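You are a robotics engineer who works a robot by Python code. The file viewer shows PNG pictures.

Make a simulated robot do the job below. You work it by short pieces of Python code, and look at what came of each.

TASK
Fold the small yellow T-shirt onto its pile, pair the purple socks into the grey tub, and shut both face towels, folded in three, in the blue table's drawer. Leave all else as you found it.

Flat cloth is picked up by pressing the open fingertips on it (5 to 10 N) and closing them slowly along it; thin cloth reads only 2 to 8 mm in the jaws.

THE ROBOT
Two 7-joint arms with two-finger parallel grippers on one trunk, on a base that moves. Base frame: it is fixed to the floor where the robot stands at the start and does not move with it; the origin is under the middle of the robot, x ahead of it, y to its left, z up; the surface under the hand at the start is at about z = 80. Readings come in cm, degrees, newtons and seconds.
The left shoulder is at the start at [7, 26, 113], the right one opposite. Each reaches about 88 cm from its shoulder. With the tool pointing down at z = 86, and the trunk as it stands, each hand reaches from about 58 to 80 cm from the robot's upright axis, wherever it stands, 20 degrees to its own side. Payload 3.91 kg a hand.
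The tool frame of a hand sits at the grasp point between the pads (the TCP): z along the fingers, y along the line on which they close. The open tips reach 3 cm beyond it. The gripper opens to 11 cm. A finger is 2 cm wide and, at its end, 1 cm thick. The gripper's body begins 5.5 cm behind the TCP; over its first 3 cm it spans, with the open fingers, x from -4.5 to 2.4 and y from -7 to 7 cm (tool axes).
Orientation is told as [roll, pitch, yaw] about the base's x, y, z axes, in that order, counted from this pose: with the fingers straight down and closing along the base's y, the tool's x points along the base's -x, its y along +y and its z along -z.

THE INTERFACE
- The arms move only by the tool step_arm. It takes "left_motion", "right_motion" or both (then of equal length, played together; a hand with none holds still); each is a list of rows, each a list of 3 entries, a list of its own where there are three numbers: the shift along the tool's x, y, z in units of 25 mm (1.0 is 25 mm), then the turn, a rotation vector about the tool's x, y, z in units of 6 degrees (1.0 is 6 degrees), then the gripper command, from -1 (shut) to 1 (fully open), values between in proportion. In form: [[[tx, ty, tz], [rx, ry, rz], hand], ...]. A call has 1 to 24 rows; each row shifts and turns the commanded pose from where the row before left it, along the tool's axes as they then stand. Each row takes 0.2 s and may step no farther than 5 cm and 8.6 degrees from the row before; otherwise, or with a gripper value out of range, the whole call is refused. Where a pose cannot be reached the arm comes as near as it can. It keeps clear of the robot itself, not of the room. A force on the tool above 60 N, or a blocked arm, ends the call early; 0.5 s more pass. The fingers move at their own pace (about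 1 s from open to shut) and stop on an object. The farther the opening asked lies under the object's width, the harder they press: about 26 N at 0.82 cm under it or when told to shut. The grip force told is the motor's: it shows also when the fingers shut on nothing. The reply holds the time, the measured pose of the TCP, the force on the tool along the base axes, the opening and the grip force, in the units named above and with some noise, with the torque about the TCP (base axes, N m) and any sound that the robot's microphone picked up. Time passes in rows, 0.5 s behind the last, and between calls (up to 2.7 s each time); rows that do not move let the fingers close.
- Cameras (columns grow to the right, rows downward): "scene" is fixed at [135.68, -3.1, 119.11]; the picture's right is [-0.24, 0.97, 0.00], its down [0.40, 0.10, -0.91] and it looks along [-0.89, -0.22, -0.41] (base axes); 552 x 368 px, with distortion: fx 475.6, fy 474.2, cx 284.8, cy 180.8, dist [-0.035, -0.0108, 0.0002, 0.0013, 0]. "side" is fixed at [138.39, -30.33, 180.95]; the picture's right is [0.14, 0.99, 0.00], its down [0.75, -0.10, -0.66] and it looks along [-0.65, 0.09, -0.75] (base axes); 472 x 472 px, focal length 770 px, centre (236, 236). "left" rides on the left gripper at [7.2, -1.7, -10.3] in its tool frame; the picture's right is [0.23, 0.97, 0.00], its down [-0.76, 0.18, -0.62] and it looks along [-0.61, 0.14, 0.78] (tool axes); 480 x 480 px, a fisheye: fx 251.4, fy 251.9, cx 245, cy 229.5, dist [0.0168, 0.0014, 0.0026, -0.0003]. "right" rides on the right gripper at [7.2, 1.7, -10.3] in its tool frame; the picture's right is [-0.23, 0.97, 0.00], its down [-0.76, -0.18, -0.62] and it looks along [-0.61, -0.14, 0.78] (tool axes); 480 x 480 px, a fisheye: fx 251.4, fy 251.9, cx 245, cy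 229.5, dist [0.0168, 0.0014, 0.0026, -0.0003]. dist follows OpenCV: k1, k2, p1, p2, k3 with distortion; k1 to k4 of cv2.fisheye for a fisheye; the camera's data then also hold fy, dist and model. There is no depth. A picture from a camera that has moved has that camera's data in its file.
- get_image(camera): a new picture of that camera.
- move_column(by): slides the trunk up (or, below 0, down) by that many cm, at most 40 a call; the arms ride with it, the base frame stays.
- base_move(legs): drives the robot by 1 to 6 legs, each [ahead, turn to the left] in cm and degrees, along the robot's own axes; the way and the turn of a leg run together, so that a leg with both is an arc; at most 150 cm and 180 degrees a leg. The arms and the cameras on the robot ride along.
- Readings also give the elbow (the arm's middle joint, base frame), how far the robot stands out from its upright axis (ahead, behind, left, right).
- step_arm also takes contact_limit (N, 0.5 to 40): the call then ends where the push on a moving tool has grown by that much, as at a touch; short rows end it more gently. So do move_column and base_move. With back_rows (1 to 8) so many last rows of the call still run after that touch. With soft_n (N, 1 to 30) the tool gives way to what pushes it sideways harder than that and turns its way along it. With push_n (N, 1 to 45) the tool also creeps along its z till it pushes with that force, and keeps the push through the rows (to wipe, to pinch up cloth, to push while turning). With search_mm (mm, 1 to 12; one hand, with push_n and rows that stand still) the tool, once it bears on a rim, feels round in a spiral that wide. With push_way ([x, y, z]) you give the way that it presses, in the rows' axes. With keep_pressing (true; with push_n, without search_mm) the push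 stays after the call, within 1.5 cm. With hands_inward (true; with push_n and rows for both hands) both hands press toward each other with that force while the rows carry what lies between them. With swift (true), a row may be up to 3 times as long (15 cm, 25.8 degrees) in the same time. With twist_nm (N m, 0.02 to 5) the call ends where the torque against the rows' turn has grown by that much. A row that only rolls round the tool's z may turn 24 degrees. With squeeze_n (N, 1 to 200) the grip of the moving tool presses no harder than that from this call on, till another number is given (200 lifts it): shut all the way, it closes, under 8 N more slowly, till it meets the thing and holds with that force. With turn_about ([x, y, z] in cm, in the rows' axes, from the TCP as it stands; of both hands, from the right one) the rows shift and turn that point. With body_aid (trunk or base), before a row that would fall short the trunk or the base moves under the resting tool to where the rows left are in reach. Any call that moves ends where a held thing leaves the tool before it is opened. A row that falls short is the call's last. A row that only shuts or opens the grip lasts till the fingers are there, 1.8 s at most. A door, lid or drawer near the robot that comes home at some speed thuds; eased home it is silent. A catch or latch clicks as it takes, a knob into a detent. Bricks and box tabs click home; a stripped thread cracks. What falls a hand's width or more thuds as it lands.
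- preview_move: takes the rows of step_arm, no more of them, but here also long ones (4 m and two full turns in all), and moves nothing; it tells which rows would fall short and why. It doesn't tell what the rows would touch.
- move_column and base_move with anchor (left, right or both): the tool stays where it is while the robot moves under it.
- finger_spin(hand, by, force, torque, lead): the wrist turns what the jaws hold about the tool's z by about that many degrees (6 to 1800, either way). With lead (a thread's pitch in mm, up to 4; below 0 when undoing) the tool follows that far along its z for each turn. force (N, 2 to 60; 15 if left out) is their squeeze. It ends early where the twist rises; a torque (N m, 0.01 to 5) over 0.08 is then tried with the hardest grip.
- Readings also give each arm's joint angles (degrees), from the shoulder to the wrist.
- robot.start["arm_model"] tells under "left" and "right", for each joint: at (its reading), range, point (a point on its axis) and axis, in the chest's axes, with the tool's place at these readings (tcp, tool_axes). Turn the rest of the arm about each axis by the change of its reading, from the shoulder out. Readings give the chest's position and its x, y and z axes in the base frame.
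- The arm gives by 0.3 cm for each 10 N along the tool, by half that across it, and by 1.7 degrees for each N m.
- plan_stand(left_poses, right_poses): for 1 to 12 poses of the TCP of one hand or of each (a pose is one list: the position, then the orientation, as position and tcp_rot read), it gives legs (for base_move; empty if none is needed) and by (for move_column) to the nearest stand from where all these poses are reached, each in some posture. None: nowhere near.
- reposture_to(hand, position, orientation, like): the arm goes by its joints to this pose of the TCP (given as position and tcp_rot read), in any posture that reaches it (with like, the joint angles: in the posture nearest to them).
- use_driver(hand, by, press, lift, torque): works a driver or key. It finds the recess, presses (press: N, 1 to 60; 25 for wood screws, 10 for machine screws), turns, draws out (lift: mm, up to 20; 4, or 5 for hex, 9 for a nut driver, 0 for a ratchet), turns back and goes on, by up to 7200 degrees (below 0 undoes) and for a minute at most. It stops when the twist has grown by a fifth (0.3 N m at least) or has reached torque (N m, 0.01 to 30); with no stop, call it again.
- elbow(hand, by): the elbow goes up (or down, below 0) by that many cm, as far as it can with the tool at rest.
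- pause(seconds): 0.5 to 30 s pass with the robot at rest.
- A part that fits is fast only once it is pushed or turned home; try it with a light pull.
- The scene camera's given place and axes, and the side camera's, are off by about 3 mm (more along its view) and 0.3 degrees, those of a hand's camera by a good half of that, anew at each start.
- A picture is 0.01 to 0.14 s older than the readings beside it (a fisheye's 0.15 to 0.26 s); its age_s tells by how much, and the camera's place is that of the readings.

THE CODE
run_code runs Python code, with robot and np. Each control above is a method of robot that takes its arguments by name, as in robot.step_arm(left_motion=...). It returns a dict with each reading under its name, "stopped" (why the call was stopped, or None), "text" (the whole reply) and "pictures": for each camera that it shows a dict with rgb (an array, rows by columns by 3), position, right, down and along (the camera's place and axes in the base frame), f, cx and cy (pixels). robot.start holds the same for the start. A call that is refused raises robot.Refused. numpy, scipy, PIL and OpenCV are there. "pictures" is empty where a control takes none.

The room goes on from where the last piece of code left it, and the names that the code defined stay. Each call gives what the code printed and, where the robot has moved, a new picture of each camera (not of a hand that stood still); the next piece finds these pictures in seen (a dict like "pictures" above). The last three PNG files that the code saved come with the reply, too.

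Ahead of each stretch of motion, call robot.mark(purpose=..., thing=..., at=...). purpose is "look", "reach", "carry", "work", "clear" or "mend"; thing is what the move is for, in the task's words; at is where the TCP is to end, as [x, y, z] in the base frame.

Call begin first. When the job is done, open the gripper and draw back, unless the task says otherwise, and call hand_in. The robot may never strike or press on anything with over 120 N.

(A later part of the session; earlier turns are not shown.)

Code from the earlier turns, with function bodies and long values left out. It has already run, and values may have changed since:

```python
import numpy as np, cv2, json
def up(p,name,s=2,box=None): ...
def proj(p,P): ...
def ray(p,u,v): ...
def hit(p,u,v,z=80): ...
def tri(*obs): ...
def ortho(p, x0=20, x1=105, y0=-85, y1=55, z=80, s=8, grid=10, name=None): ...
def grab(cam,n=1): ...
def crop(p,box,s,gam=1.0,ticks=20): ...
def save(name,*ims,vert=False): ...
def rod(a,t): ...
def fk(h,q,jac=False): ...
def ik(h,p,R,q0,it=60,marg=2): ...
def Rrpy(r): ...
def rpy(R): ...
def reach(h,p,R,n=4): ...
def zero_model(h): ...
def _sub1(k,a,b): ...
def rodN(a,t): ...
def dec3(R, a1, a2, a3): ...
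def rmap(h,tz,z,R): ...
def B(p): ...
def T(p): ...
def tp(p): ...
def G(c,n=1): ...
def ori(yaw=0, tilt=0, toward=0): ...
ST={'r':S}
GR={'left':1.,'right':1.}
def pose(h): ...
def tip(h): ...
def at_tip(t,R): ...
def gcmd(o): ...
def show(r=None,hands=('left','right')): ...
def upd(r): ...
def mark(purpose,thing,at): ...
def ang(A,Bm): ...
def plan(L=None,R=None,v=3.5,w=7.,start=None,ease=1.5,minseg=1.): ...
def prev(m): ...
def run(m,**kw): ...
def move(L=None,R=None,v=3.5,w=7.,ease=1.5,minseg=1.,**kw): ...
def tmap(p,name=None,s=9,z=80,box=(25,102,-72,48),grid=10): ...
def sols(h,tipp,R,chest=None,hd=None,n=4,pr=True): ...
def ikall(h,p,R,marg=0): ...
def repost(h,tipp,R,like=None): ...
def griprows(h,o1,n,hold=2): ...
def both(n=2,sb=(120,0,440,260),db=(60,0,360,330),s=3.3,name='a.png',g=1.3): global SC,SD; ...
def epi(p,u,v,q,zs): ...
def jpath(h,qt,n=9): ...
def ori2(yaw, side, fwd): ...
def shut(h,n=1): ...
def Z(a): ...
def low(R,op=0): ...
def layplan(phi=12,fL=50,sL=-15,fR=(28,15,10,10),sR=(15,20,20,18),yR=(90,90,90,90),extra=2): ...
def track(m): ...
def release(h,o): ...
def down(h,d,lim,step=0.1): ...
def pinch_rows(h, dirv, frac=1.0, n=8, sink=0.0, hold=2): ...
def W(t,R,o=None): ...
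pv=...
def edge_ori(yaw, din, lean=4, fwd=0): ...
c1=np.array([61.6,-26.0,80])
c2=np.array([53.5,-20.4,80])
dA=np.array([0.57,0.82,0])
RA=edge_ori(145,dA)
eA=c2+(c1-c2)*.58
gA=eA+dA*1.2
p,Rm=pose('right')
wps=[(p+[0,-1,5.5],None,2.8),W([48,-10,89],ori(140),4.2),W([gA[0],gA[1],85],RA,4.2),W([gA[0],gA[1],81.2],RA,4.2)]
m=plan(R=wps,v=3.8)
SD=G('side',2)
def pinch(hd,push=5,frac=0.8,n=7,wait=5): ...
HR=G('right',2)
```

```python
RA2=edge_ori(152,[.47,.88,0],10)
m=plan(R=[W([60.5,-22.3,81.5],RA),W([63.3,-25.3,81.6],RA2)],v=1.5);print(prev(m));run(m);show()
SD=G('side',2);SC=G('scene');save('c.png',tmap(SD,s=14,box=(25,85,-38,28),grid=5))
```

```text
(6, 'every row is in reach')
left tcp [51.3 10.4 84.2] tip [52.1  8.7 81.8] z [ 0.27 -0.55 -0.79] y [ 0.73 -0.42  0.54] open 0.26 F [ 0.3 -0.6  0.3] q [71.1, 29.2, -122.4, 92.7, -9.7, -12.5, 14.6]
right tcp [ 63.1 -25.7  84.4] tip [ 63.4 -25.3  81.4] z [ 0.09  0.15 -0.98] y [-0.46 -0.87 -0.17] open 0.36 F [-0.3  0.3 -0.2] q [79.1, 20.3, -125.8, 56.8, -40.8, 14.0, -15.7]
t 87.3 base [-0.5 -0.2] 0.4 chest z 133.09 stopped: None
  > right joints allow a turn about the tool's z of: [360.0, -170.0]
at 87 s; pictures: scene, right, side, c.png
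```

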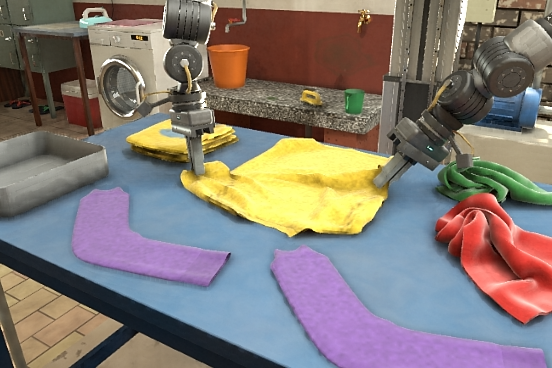

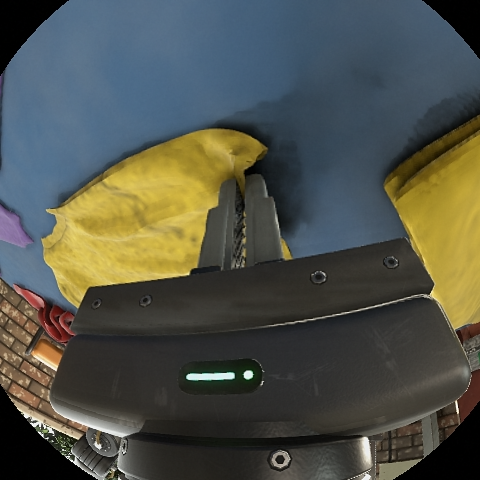

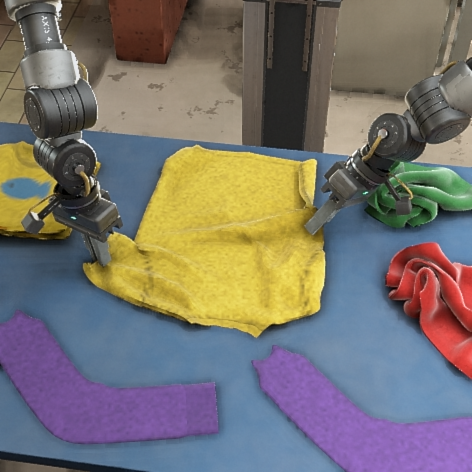

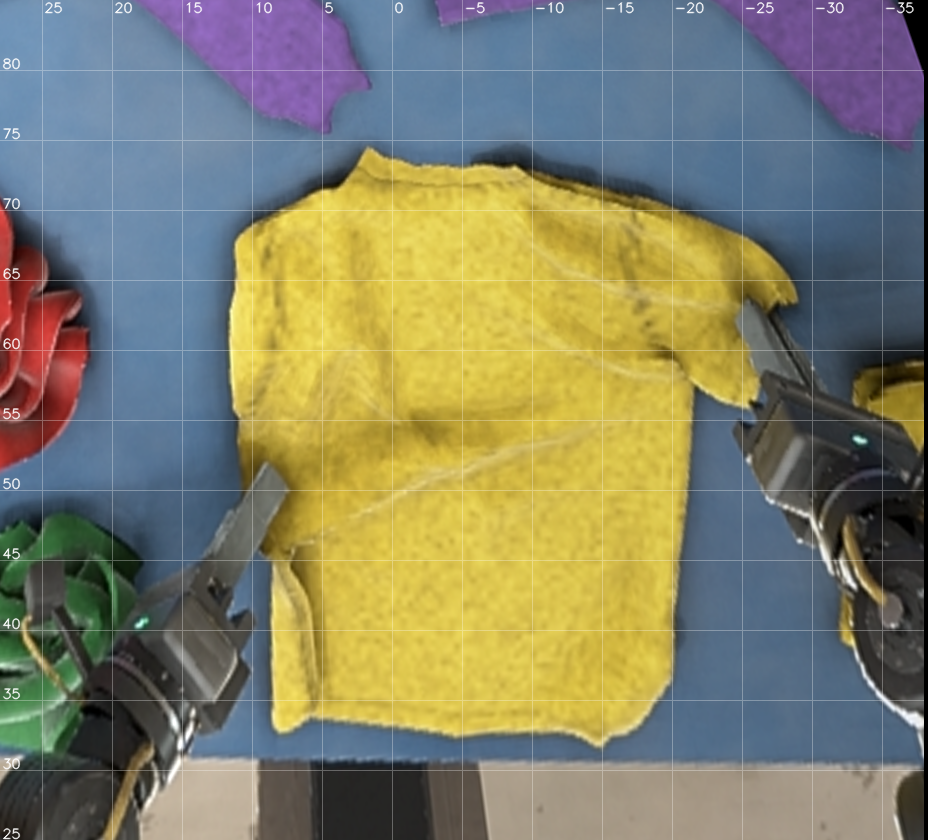

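```python
SC=G('scene',2)
save('a.png',crop(SD,(140,130,240,210),8,1.5),crop(SC,(250,125,330,175),7,2.0))
for R_ in(ori(-180),ori(-135),ori(-135,20,-45),ori(-90,25,-90),ori(-180,20,0),ori(-180,20,180)):sols('left',[35,-18,80.2],R_,n=2)
for R_ in(ori(-180),ori(-180,25,-90),ori(-225),ori(-90,25,-90)):sols('left',[35,-8,81],R_,n=2)
for R_ in(ori(208),ori(208,20,0),ori(208,30,-30)):sols('right',[63,-3,81],R_,n=2)
```

```text
left [35, -18, 80.2] [   0.    0. -180.] n 0
left [35, -18, 80.2] [   0.    0. -135.] n 0
left [35, -18, 80.2] [  20.    0. -135.] n 80
    [ 17 -12 -63  83 -25 -81 -45] mg 11 elbow [19. 16. 99.]
    [ 32 -13 -73  77 -62 -70   3] mg 10 elbow [ 27.  15. 103.]
left [35, -18, 80.2] [  0. -25. -90.] n 70
    [ 45  -7 -84  77 -58 -37  60] mg 16 elbow [ 34.  19. 107.]
    [ 16 -16 -38  76 -64 -71  15] mg 7 elbow [19. 14. 99.]
left [35, -18, 80.2] [  0.  20. 180.] n 42
    [ 23 -17 -79  75  -2 -92 -99] mg 6 elbow [ 21.  13. 101.]
    [ 26 -20 -71  70 -48 -90 -60] mg 3 elbow [ 23.  11. 102.]
left [35, -18, 80.2] [ -0. -20. 180.] n 0
left [35, -8, 81] [   0.    0. -180.] n 46
    [  10  -13  -49   89   -1 -106 -129] mg 9 elbow [15. 16. 98.]
    [  66  -15 -109   80  -74  -21    5] mg 8 elbow [ 39.  14. 117.]
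left [35, -8, 81] [ 25.   0. 180.] n 47
    [ 55   7 -99  97 -51 -31 -18] mg 30 elbow [ 38.  28. 111.]
    [  3 -20 -40  92  80 -96 141] mg 2 elbow [11. 11. 98.]
left [35, -8, 81] [  0.   0. 135.] n 43
    [  66  -15 -109   80  -74  -21  -40] mg 8 elbow [ 39.  14. 117.]
    [   8  -15  -41   89  -21 -106 -162] mg 7 elbow [14. 14. 98.]
left [35, -8, 81] [  0. -25. -90.] n 53
    [ 55   7 -99  97 -51 -31  72] mg 30 elbow [ 38.  28. 111.]
    [   3  -20  -40   92   80  -96 -129] mg 2 elbow [11. 11. 98.]
right [63, -3, 81] [   0.    0. -152.] n 36
    [  54  -13  -22   21  -37  -72 -149] mg 10 elbow [ 39. -16. 114.]
    [ 45 -17 -15  35  10 -83 165] mg 5 elbow [ 35. -14. 110.]
right [63, -3, 81] [  10.   18. -150.] n 91
    [ 55   1 -70  52 -57 -49 -93] mg 23 elbow [ 39. -23. 112.]
    [  38   -3  -38   60  -31  -73 -141] mg 20 elbow [ 32. -22. 105.]
right [63, -3, 81] [  26.   15. -148.] n 89
    [  44   -4  -59   55  -23  -79 -132] mg 18 elbow [ 34. -20. 107.]
    [ 59  -8 -82  42 -58 -57 -85] mg 14 elbow [ 39. -17. 114.]
at 87 s; pictures: a.png
```

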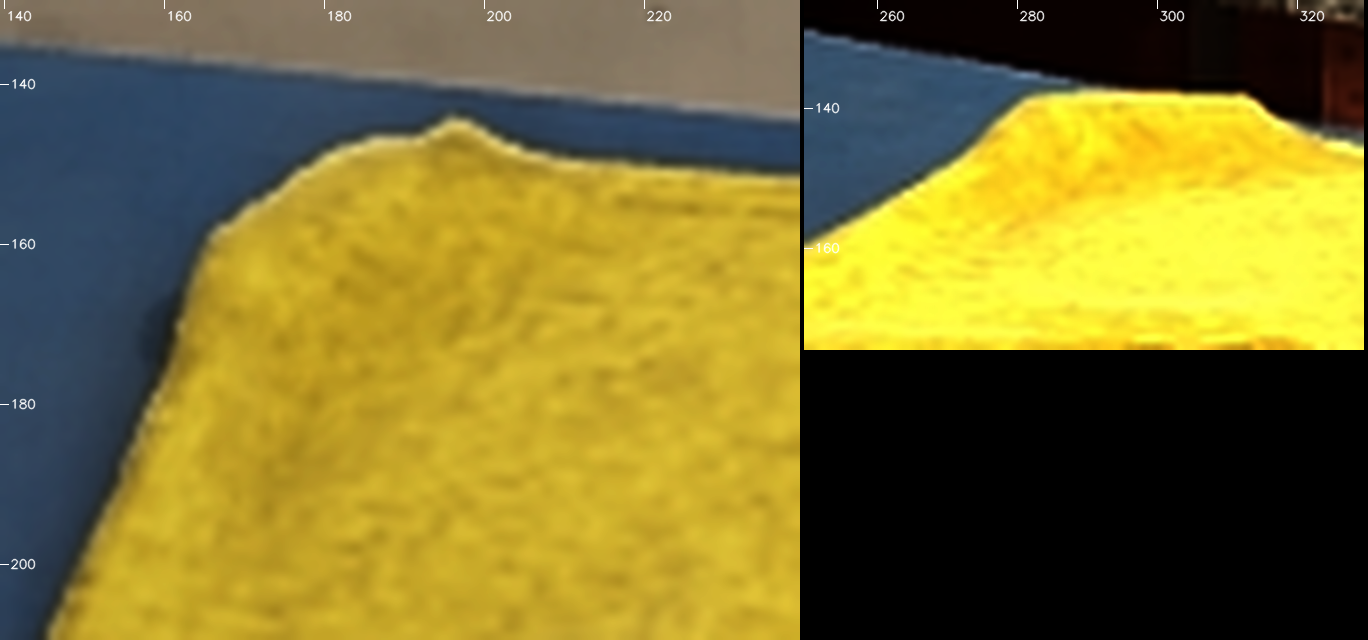

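```python
Rf=ori(205,22,-30)
wps=[W([63.3,-22,86.3],ori(163,8,30)),W([63.2,-13.5,88.5],ori(180,12,0)),W([63.2,-6.5,85.8],ori(197,19,-20)),W([63.2,-3.3,82.0],Rf)]
m=plan(R=wps,v=2.3);pv=prev(m);print(pv)
if 'every' in pv[1]:
    mark('work','small yellow T-shirt',wps[-1][0]);run(m);show()
    SD=G('side',2);SC=G('scene',2);HR=G('right');save('c.png',tmap(SD,s=14,box=(25,85,-38,28),grid=5));save('a.png',crop(SC,(200,115,400,245),6,2.0))
```

```text
(14, 'every row is in reach')
left tcp [51.3 10.4 84.1] tip [52.1  8.7 81.8] z [ 0.27 -0.55 -0.79] y [ 0.73 -0.42  0.54] open 0.26 F [ 0.2 -0.3  0.2] q [71.1, 29.2, -122.4, 92.7, -9.7, -12.5, 14.6]
right tcp [62.1 -2.7 84.8] tip [63.  -3.3 82. ] z [ 0.32 -0.19 -0.93] y [ 0.38 -0.87  0.31] open 0.34 F [-0.1  0.2  0. ] q [73.3, -14.7, -122.2, 39.9, -60.2, -12.4, -53.4]
t 90.7 base [-0.5 -0.2] 0.4 chest z 133.08 stopped: None
  > right joints allow a turn about the tool's z of: [360.0, -130.0]
at 91 s; pictures: scene, right, side, c.png, a.png
```

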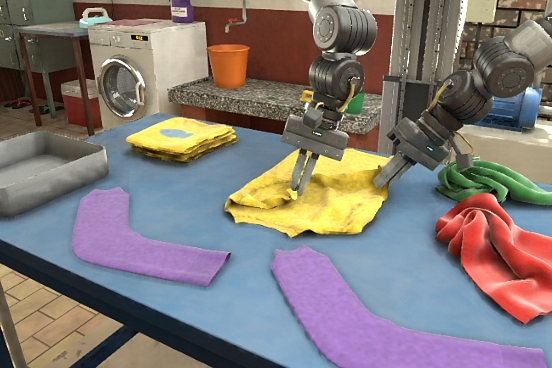

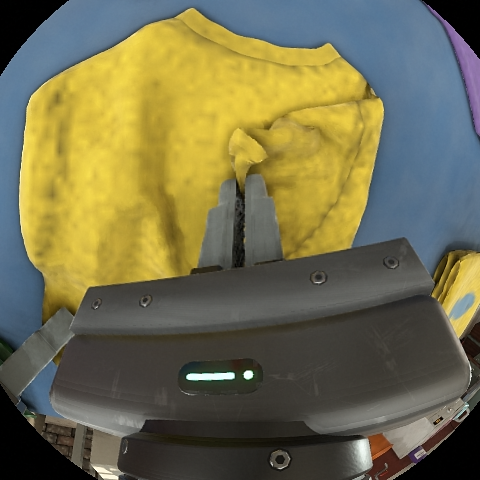

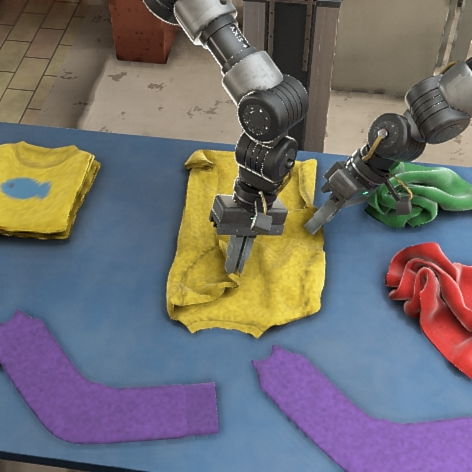

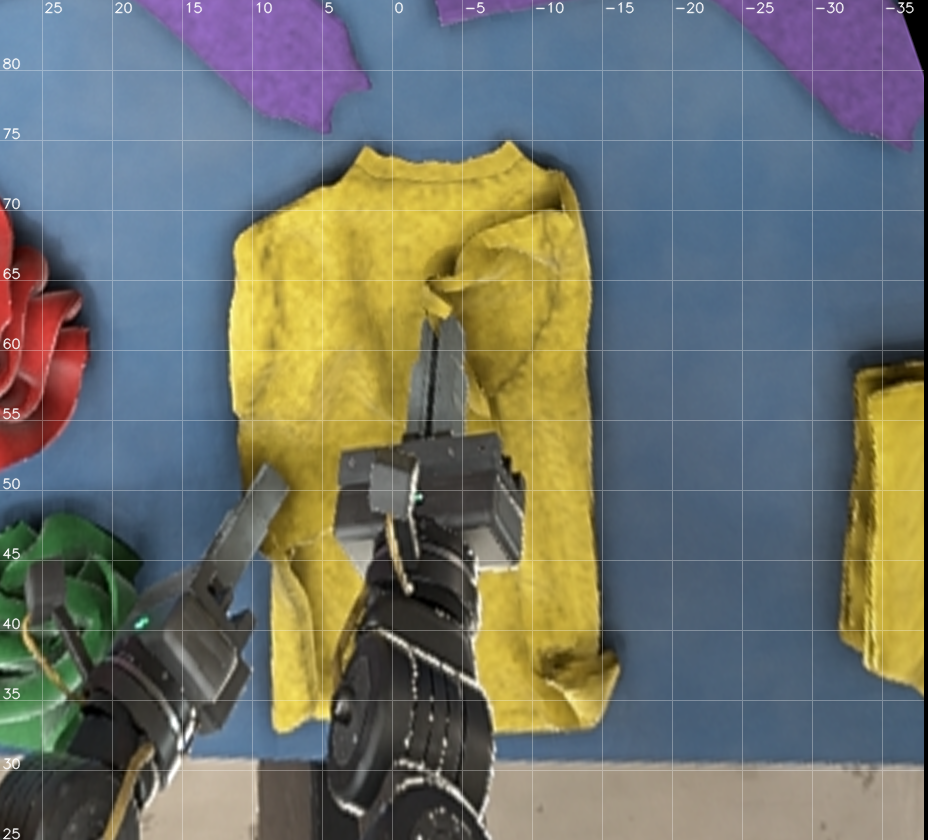

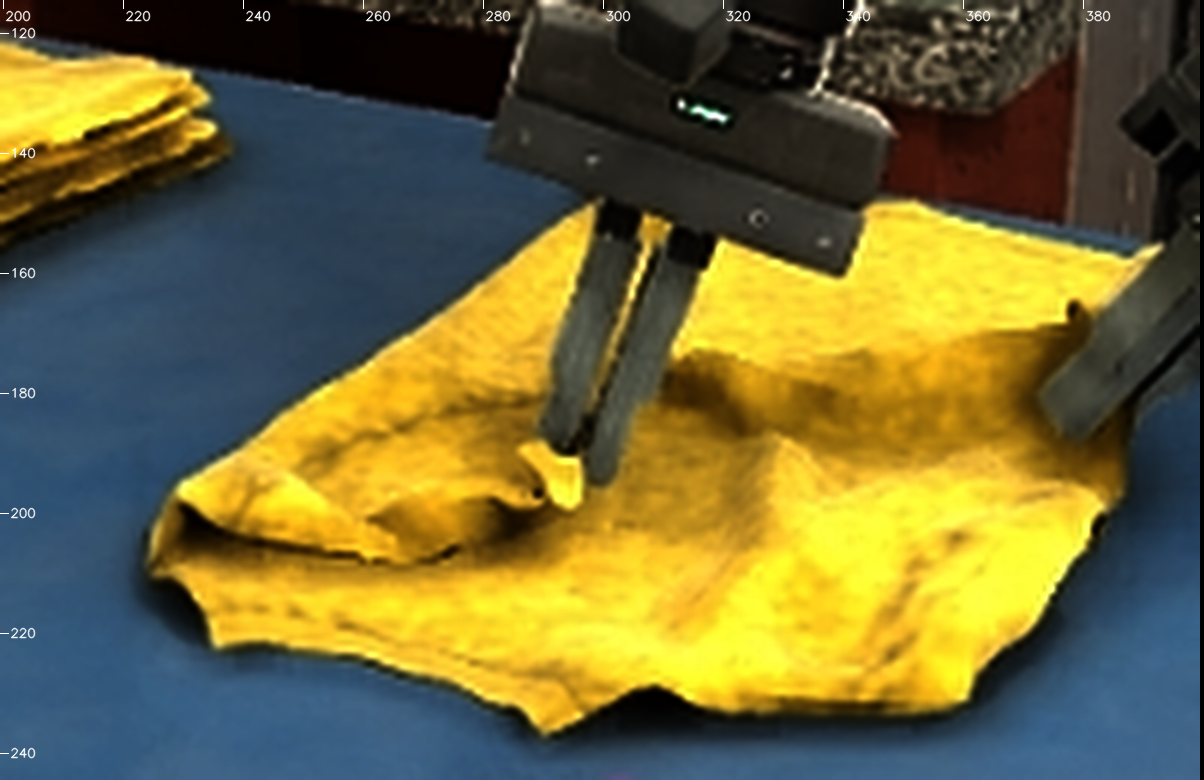

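```python
move(R=[W([63.2,-2.3,81.5],Rf)],v=1)
mark('clear','small yellow T-shirt',[60,-1,90])
release('right',2.6)
p,Rm=pose('right')
mark('reach','small yellow T-shirt',[36,-14,90])
wps=[(p-Rm[:,2]*5.5+[0,.8,0],None,2.6),W([50,-10,91],ori(190,5,0),3.6),W([37,-15,88],ori(180),3.6)]
m=plan(R=wps,v=3.8);print(prev(m));run(m);show(hands=['right'])
SD=G('side',2);SC=G('scene',2);HR=G('right',2);save('c.png',tmap(SD,s=14,box=(25,85,-38,28),grid=5));save('a.png',crop(SC,(200,115,400,245),6,2.0));save('b.png',crop(HR,(120,20,360,290),4,1.3))
```

```text
(11, 'every row is in reach')
right tcp [ 37. -15.  91.] tip [ 37. -15.  88.] z [ 0.  0. -1.] y [ 0. -1. -0.] open 3.56 F [-0.1  0.1  0.1] q [80.4, 20.1, -114.6, 120.0, -69.6, -21.6, 7.9]
t 95.2 base [-0.5 -0.2] 0.4 chest z 133.13 stopped: None
  > right joints allow a turn about the tool's z of: [160.0, -180.0]
at 95 s; pictures: scene, right, side, c.png, a.png, b.png
```

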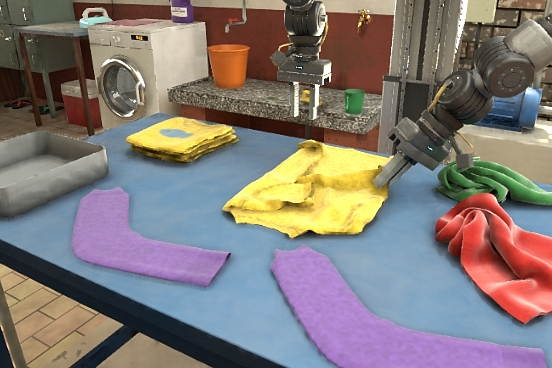

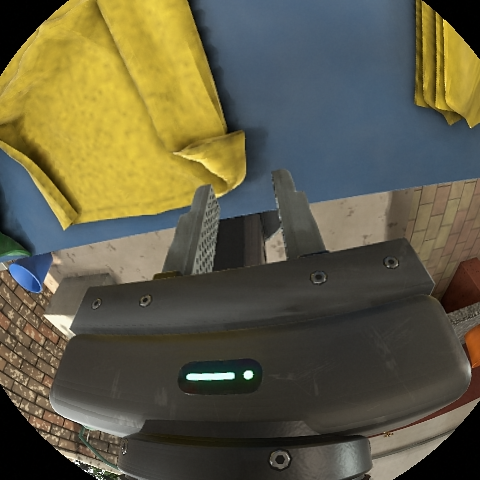

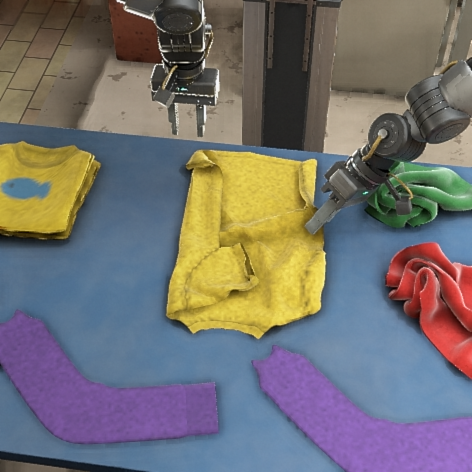

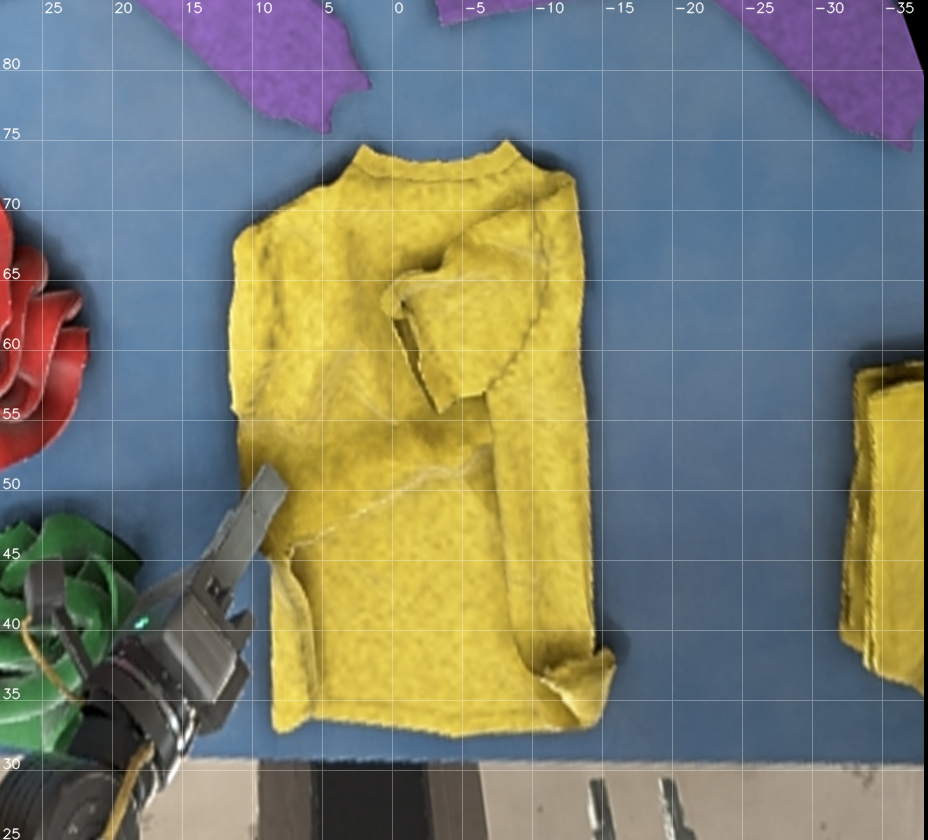

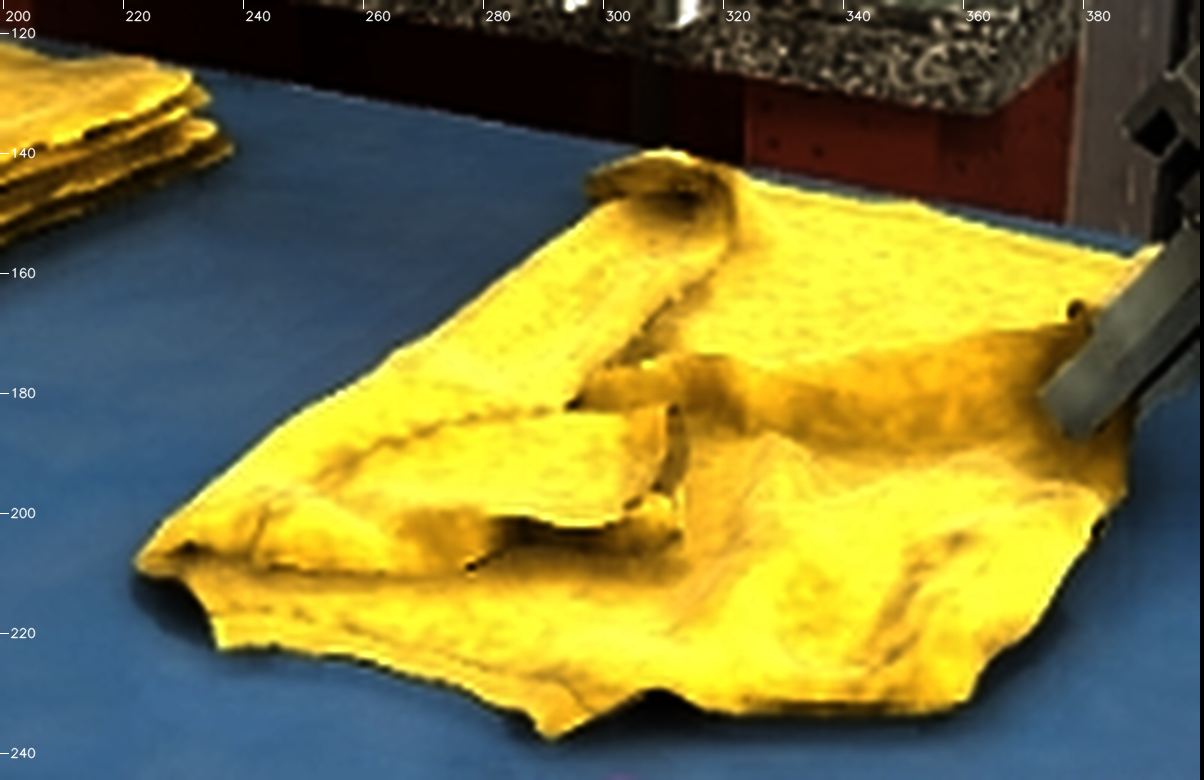

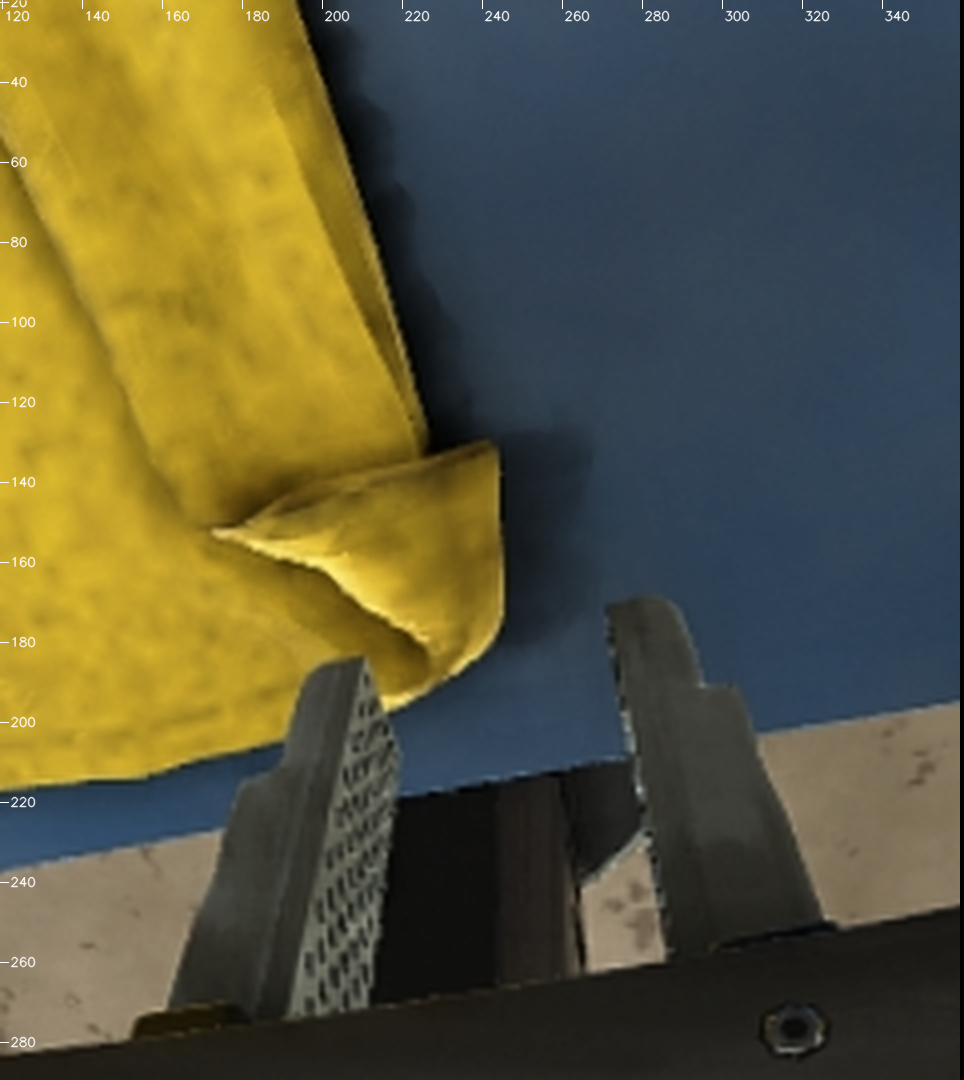

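```python
C1,res=tri((SD,186,166.5),(SC,297,146),(HR,243,130));print(C1,res,tri((SD,216,168),(SC,321,143),(HR,173,152)),tri((SD,203,149.5),(HR,200,161)))
d1=np.array([-0.55,0.83,0]);R1=ori(213.5)
cg=C1+d1*1.1;cg[2]=81.15
m=plan(R=[W(cg+[0,0,3],R1,4.0),W(cg,R1,4.0)],v=2.2);print(prev(m));run(m);show(hands=['right'])
HR=G('right',2);SC=G('scene',2);save('b.png',crop(HR,(140,90,340,280),3.5,1.3),crop(SC,(280,120,340,170),11,2.0))
```

```text
[ 38.79 -15.43  80.93] [0.23 0.05 0.25] (array([39.04, -9.53, 82.37]), array([0.81, 0.51, 0.34])) (array([ 38.45, -12.23,  85.2 ]), array([0.1, 0.1]))
(8, 'every row is in reach')
right tcp [ 38.3 -14.6  84.1] tip [ 38.3 -14.6  81.1] z [ 0. -0. -1.] y [ 0.55 -0.83  0.  ] open 3.85 F [-0.4 -0.1  0.6] q [74.4, 18.0, -119.4, 107.4, -61.0, -24.0, -36.1]
t 97.2 base [-0.5 -0.2] 0.4 chest z 133.1 stopped: None
  > right joints allow a turn about the tool's z of: [210.0, -140.0]
at 97 s; pictures: scene, right, side, b.png
```

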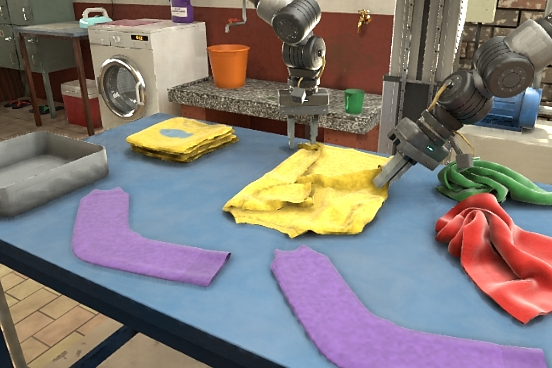

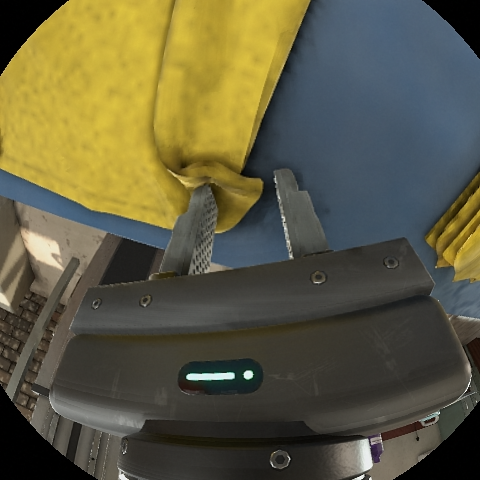

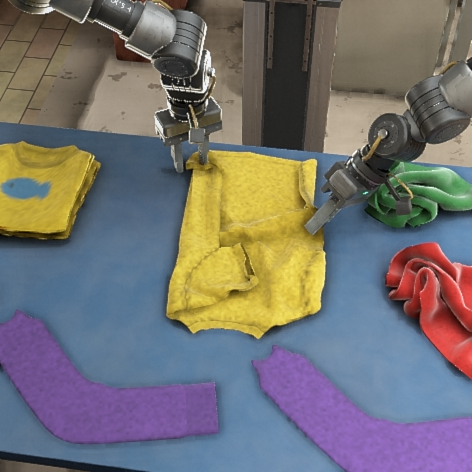

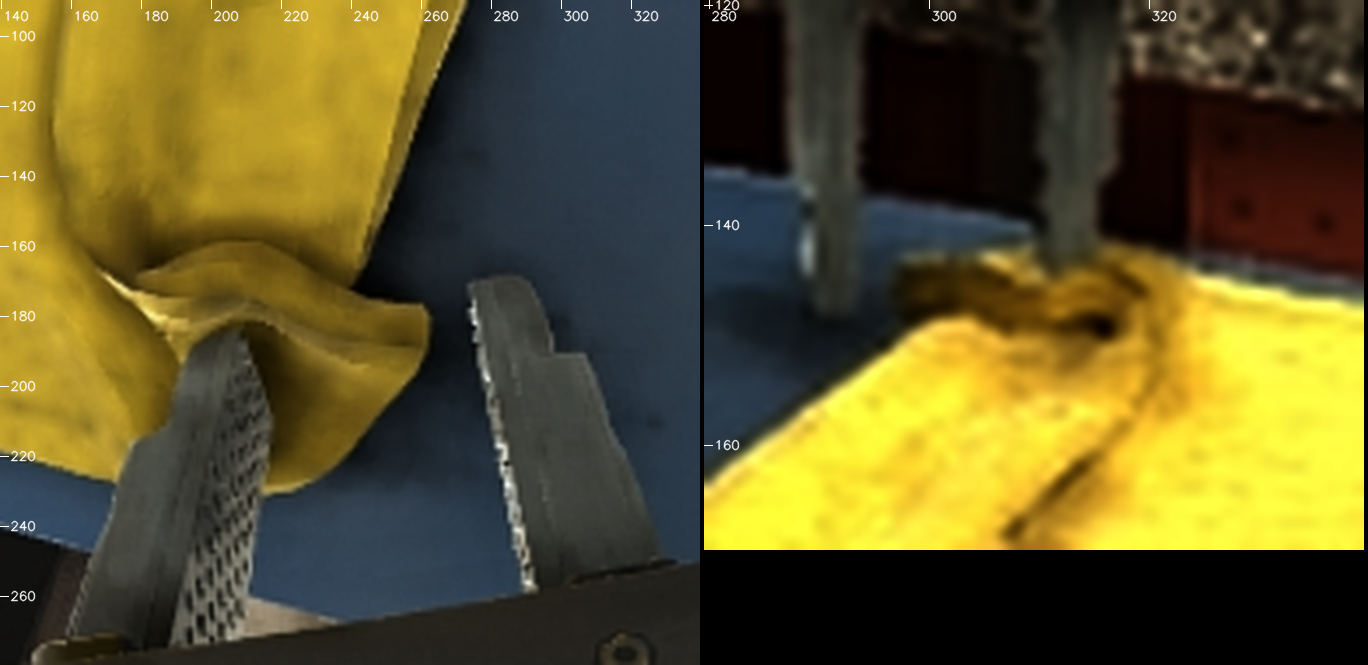

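```python
mark('work','small yellow T-shirt',[34.6,-9,84.5])
run({'right_motion':pinch_rows('right',d1,0.15,n=5,sink=0.22)});show(hands=['right'])
if 0.15<ST['r']['right_opening']<0.62:
    Rq=ori(213.5,18,-56)
    m=plan(R=[W([37.6,-13.3,83.4],R1),W([35.8,-10.8,83.4],ori(213.5,10,-56)),W([34.5,-9.2,81.6],Rq)],v=1.6,w=5);print(prev(m));run(m);show(hands=['right'])
HR=G('right',2);SC=G('scene',2);SD=G('side',2);save('b.png',crop(HR,(120,50,360,280),3.2,1.3),crop(SC,(280,120,340,170),10,2.0));save('c.png',tmap(SD,s=14,box=(25,85,-38,28),grid=5))
```

```text
right tcp [ 38.1 -14.4  83.9] tip [ 38.1 -14.4  80.9] z [ 0.  0. -1.] y [ 0.55 -0.84  0.  ] open 0.29 F [0.2 0.1 0.1] q [74.1, 17.8, -119.4, 107.2, -60.9, -24.3, -36.1]
t 99.5 base [-0.5 -0.2] 0.4 chest z 133.1 stopped: None
  > right joints allow a turn about the tool's z of: [210.0, -140.0]
(8, 'every row is in reach')
right tcp [34.  -8.4 84.5] tip [34.5 -9.2 81.6] z [ 0.18 -0.25 -0.95] y [ 0.52 -0.79  0.31] open 0.29 F [-0.1 -0.   0. ] q [76.5, -11.1, -131.3, 106.2, -75.3, -24.8, -0.1]
t 101.6 base [-0.5 -0.2] 0.4 chest z 133.1 stopped: None
  > right joints allow a turn about the tool's z of: [170.0, -170.0]
at 102 s; pictures: scene, right, side, b.png, c.png
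```

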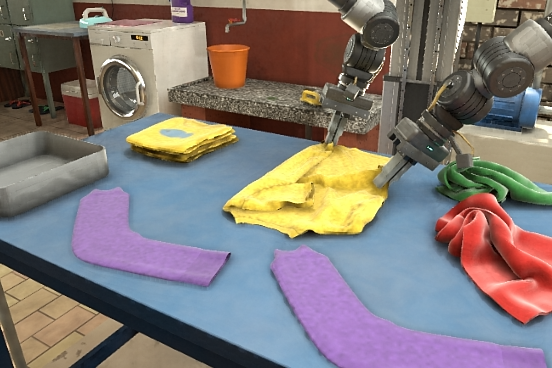

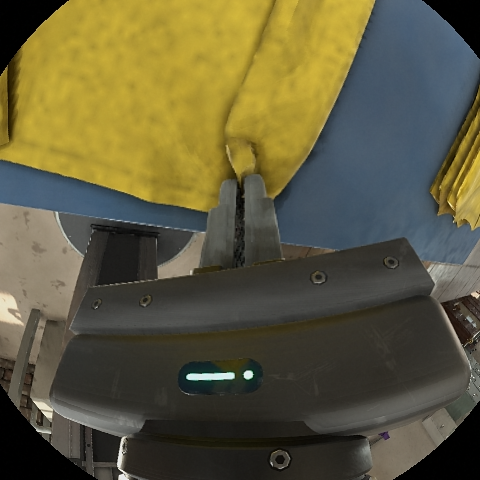

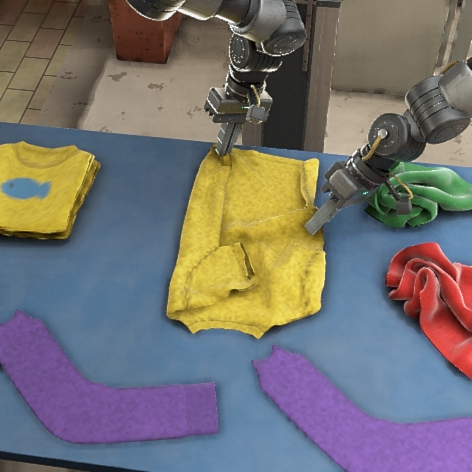

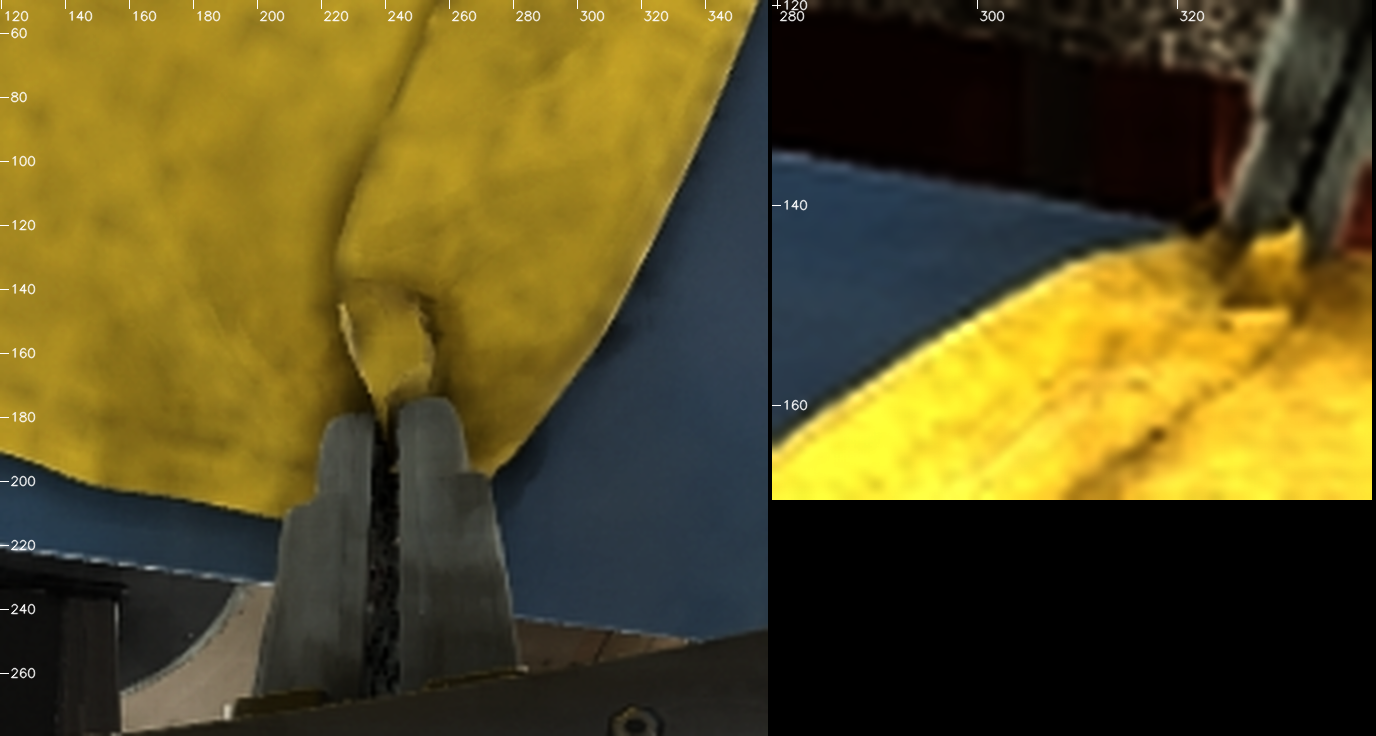

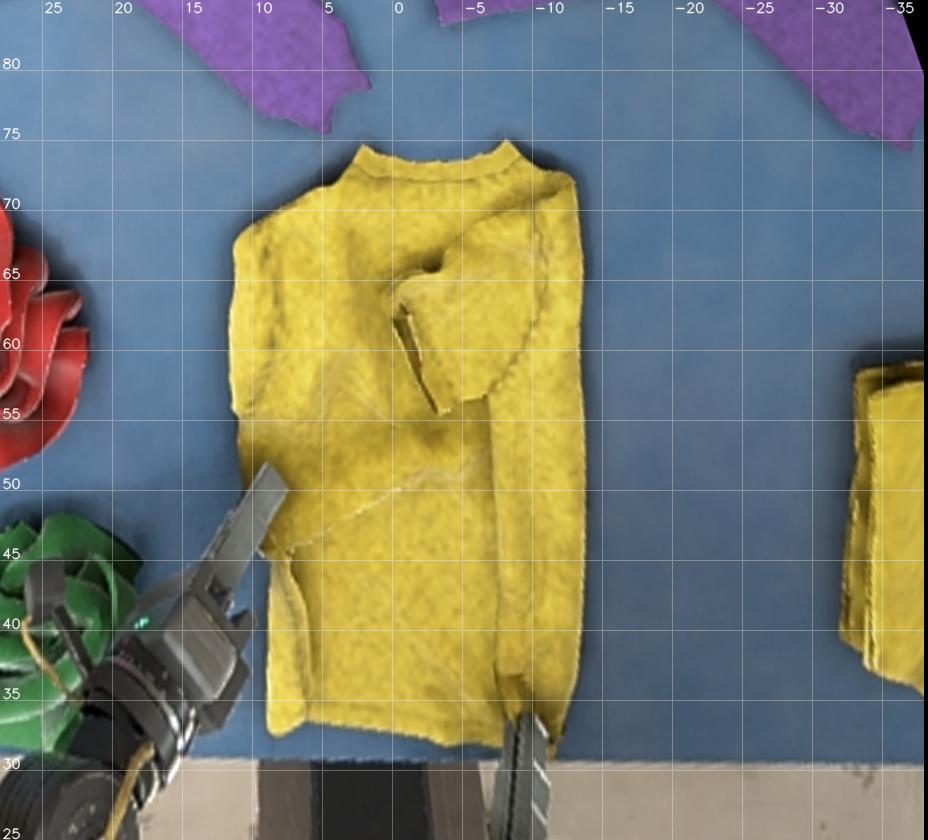

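```python
mark('work','small yellow T-shirt',[52,1.5,84.5])
wps=[W([52.5,7,86.5],ori(-145,25,-75)),W([53,1,90],ori(-172,10,-70))]
m=plan(L=wps,v=2.5);print(prev(m));run(m);show()
HL=G('left',2);SC=G('scene',2);SD=G('side',2);save('a.png',crop(SC,(220,115,420,245),6,2.0));save('b.png',crop(HL,(80,0,400,280),3.2,1.3))
```

```text
(10, 'every row is in reach')
left tcp [52.9  1.5 93. ] tip [53.   1.1 90. ] z [ 0.06 -0.16 -0.99] y [ 0.14 -0.98  0.17] open 0.26 F [ 0.2 -0.5 -0.2] q [91.8, 0.9, -125.4, 84.4, -45.4, 2.7, 3.2]
right tcp [34.  -8.3 84.4] tip [34.5 -9.1 81.6] z [ 0.18 -0.25 -0.95] y [ 0.52 -0.79  0.31] open 0.29 F [ 0.  -0.1 -0.1] q [76.6, -11.1, -131.2, 106.5, -75.4, -24.8, 0.0]
t 104.0 base [-0.5 -0.2] 0.4 chest z 132.96 stopped: None
  > left joints allow a turn about the tool's z of: [180.0, -190.0]
at 104 s; pictures: scene, left, side, a.png, b.png
```

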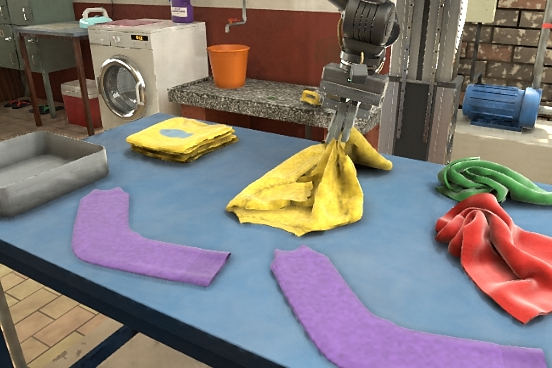

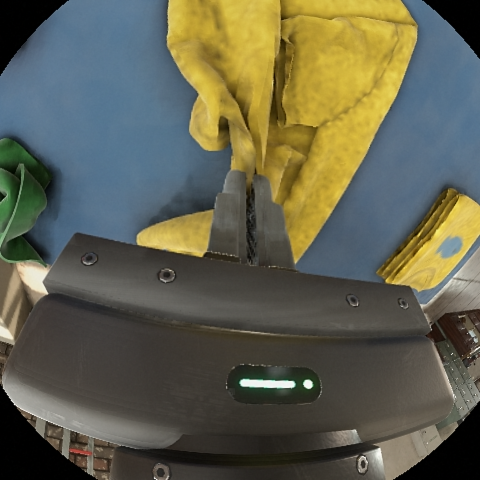

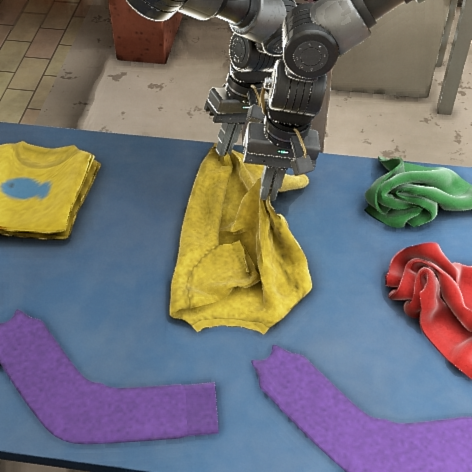

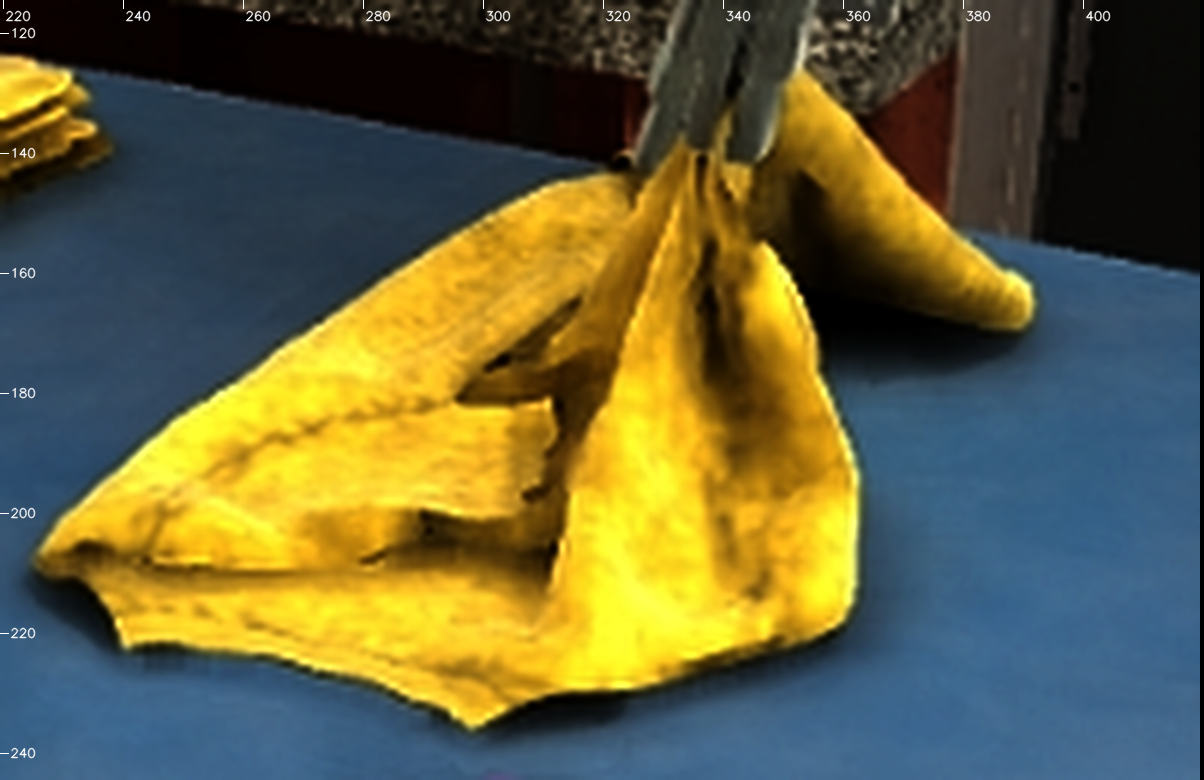

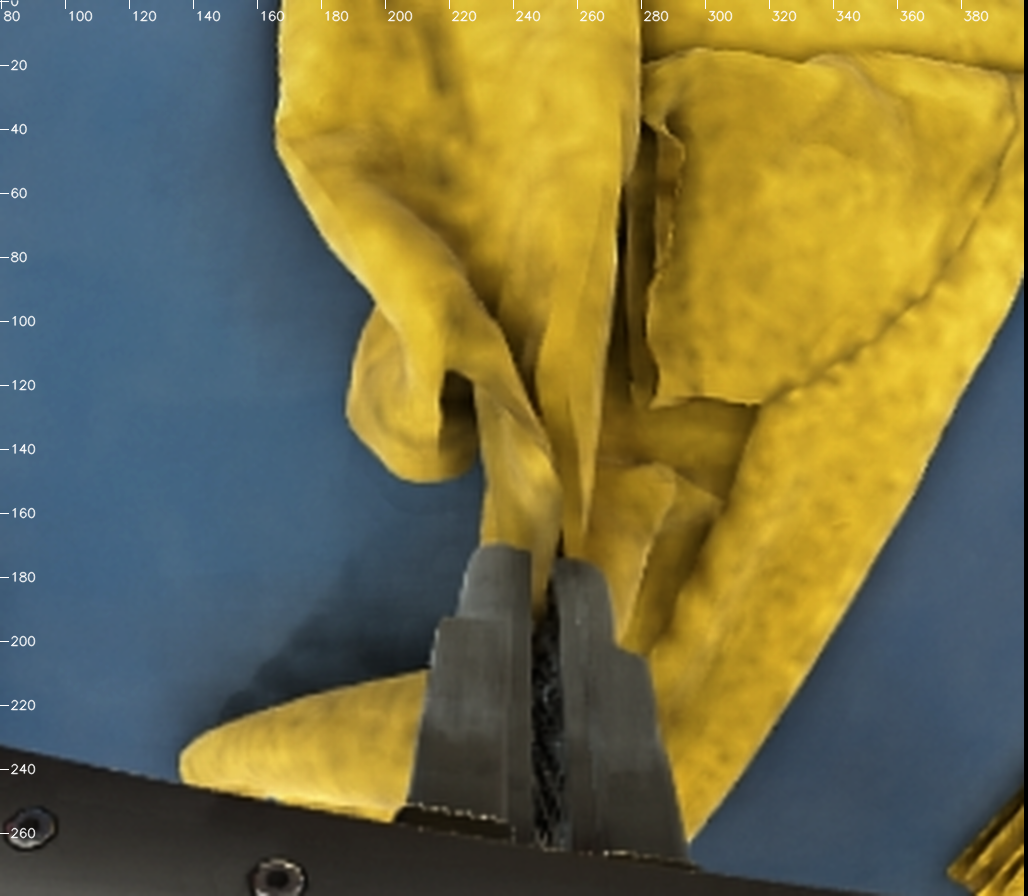

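```python
wps=[W([53,-2.5,87],ori(-176,6,-60)),W([53,-4,83.5],ori(-180,5,-45))]
m=plan(L=wps,v=2);print(prev(m));run(m);show()
HL=G('left',2);SC=G('scene',2);SD=G('side',2);save('a.png',crop(SC,(220,115,420,245),6,2.0));save('b.png',crop(HL,(80,0,400,280),3.2,1.3));save('c.png',crop(SD,(160,140,340,345),5,1.3))
```

```text
(6, 'every row is in reach')
left tcp [52.7 -3.9 86.4] tip [52.9 -4.1 83.4] z [ 0.07 -0.06 -1.  ] y [-0.   -1.    0.06] open 0.26 F [ 0.3 -0.3  0.3] q [80.6, -11.6, -124.4, 63.4, -52.5, 2.2, -10.5]
right tcp [34.  -8.4 84.4] tip [34.5 -9.1 81.6] z [ 0.18 -0.25 -0.95] y [ 0.52 -0.79  0.31] open 0.29 F [0.4 0.2 0.3] q [76.5, -11.1, -131.3, 106.2, -75.3, -24.9, -0.2]
t 106.0 base [-0.5 -0.2] 0.4 chest z 133.09 stopped: None
  > left joints allow a turn about the tool's z of: [170.0, -240.0]
at 106 s; pictures: scene, left, side, a.png, b.png, c.png
```

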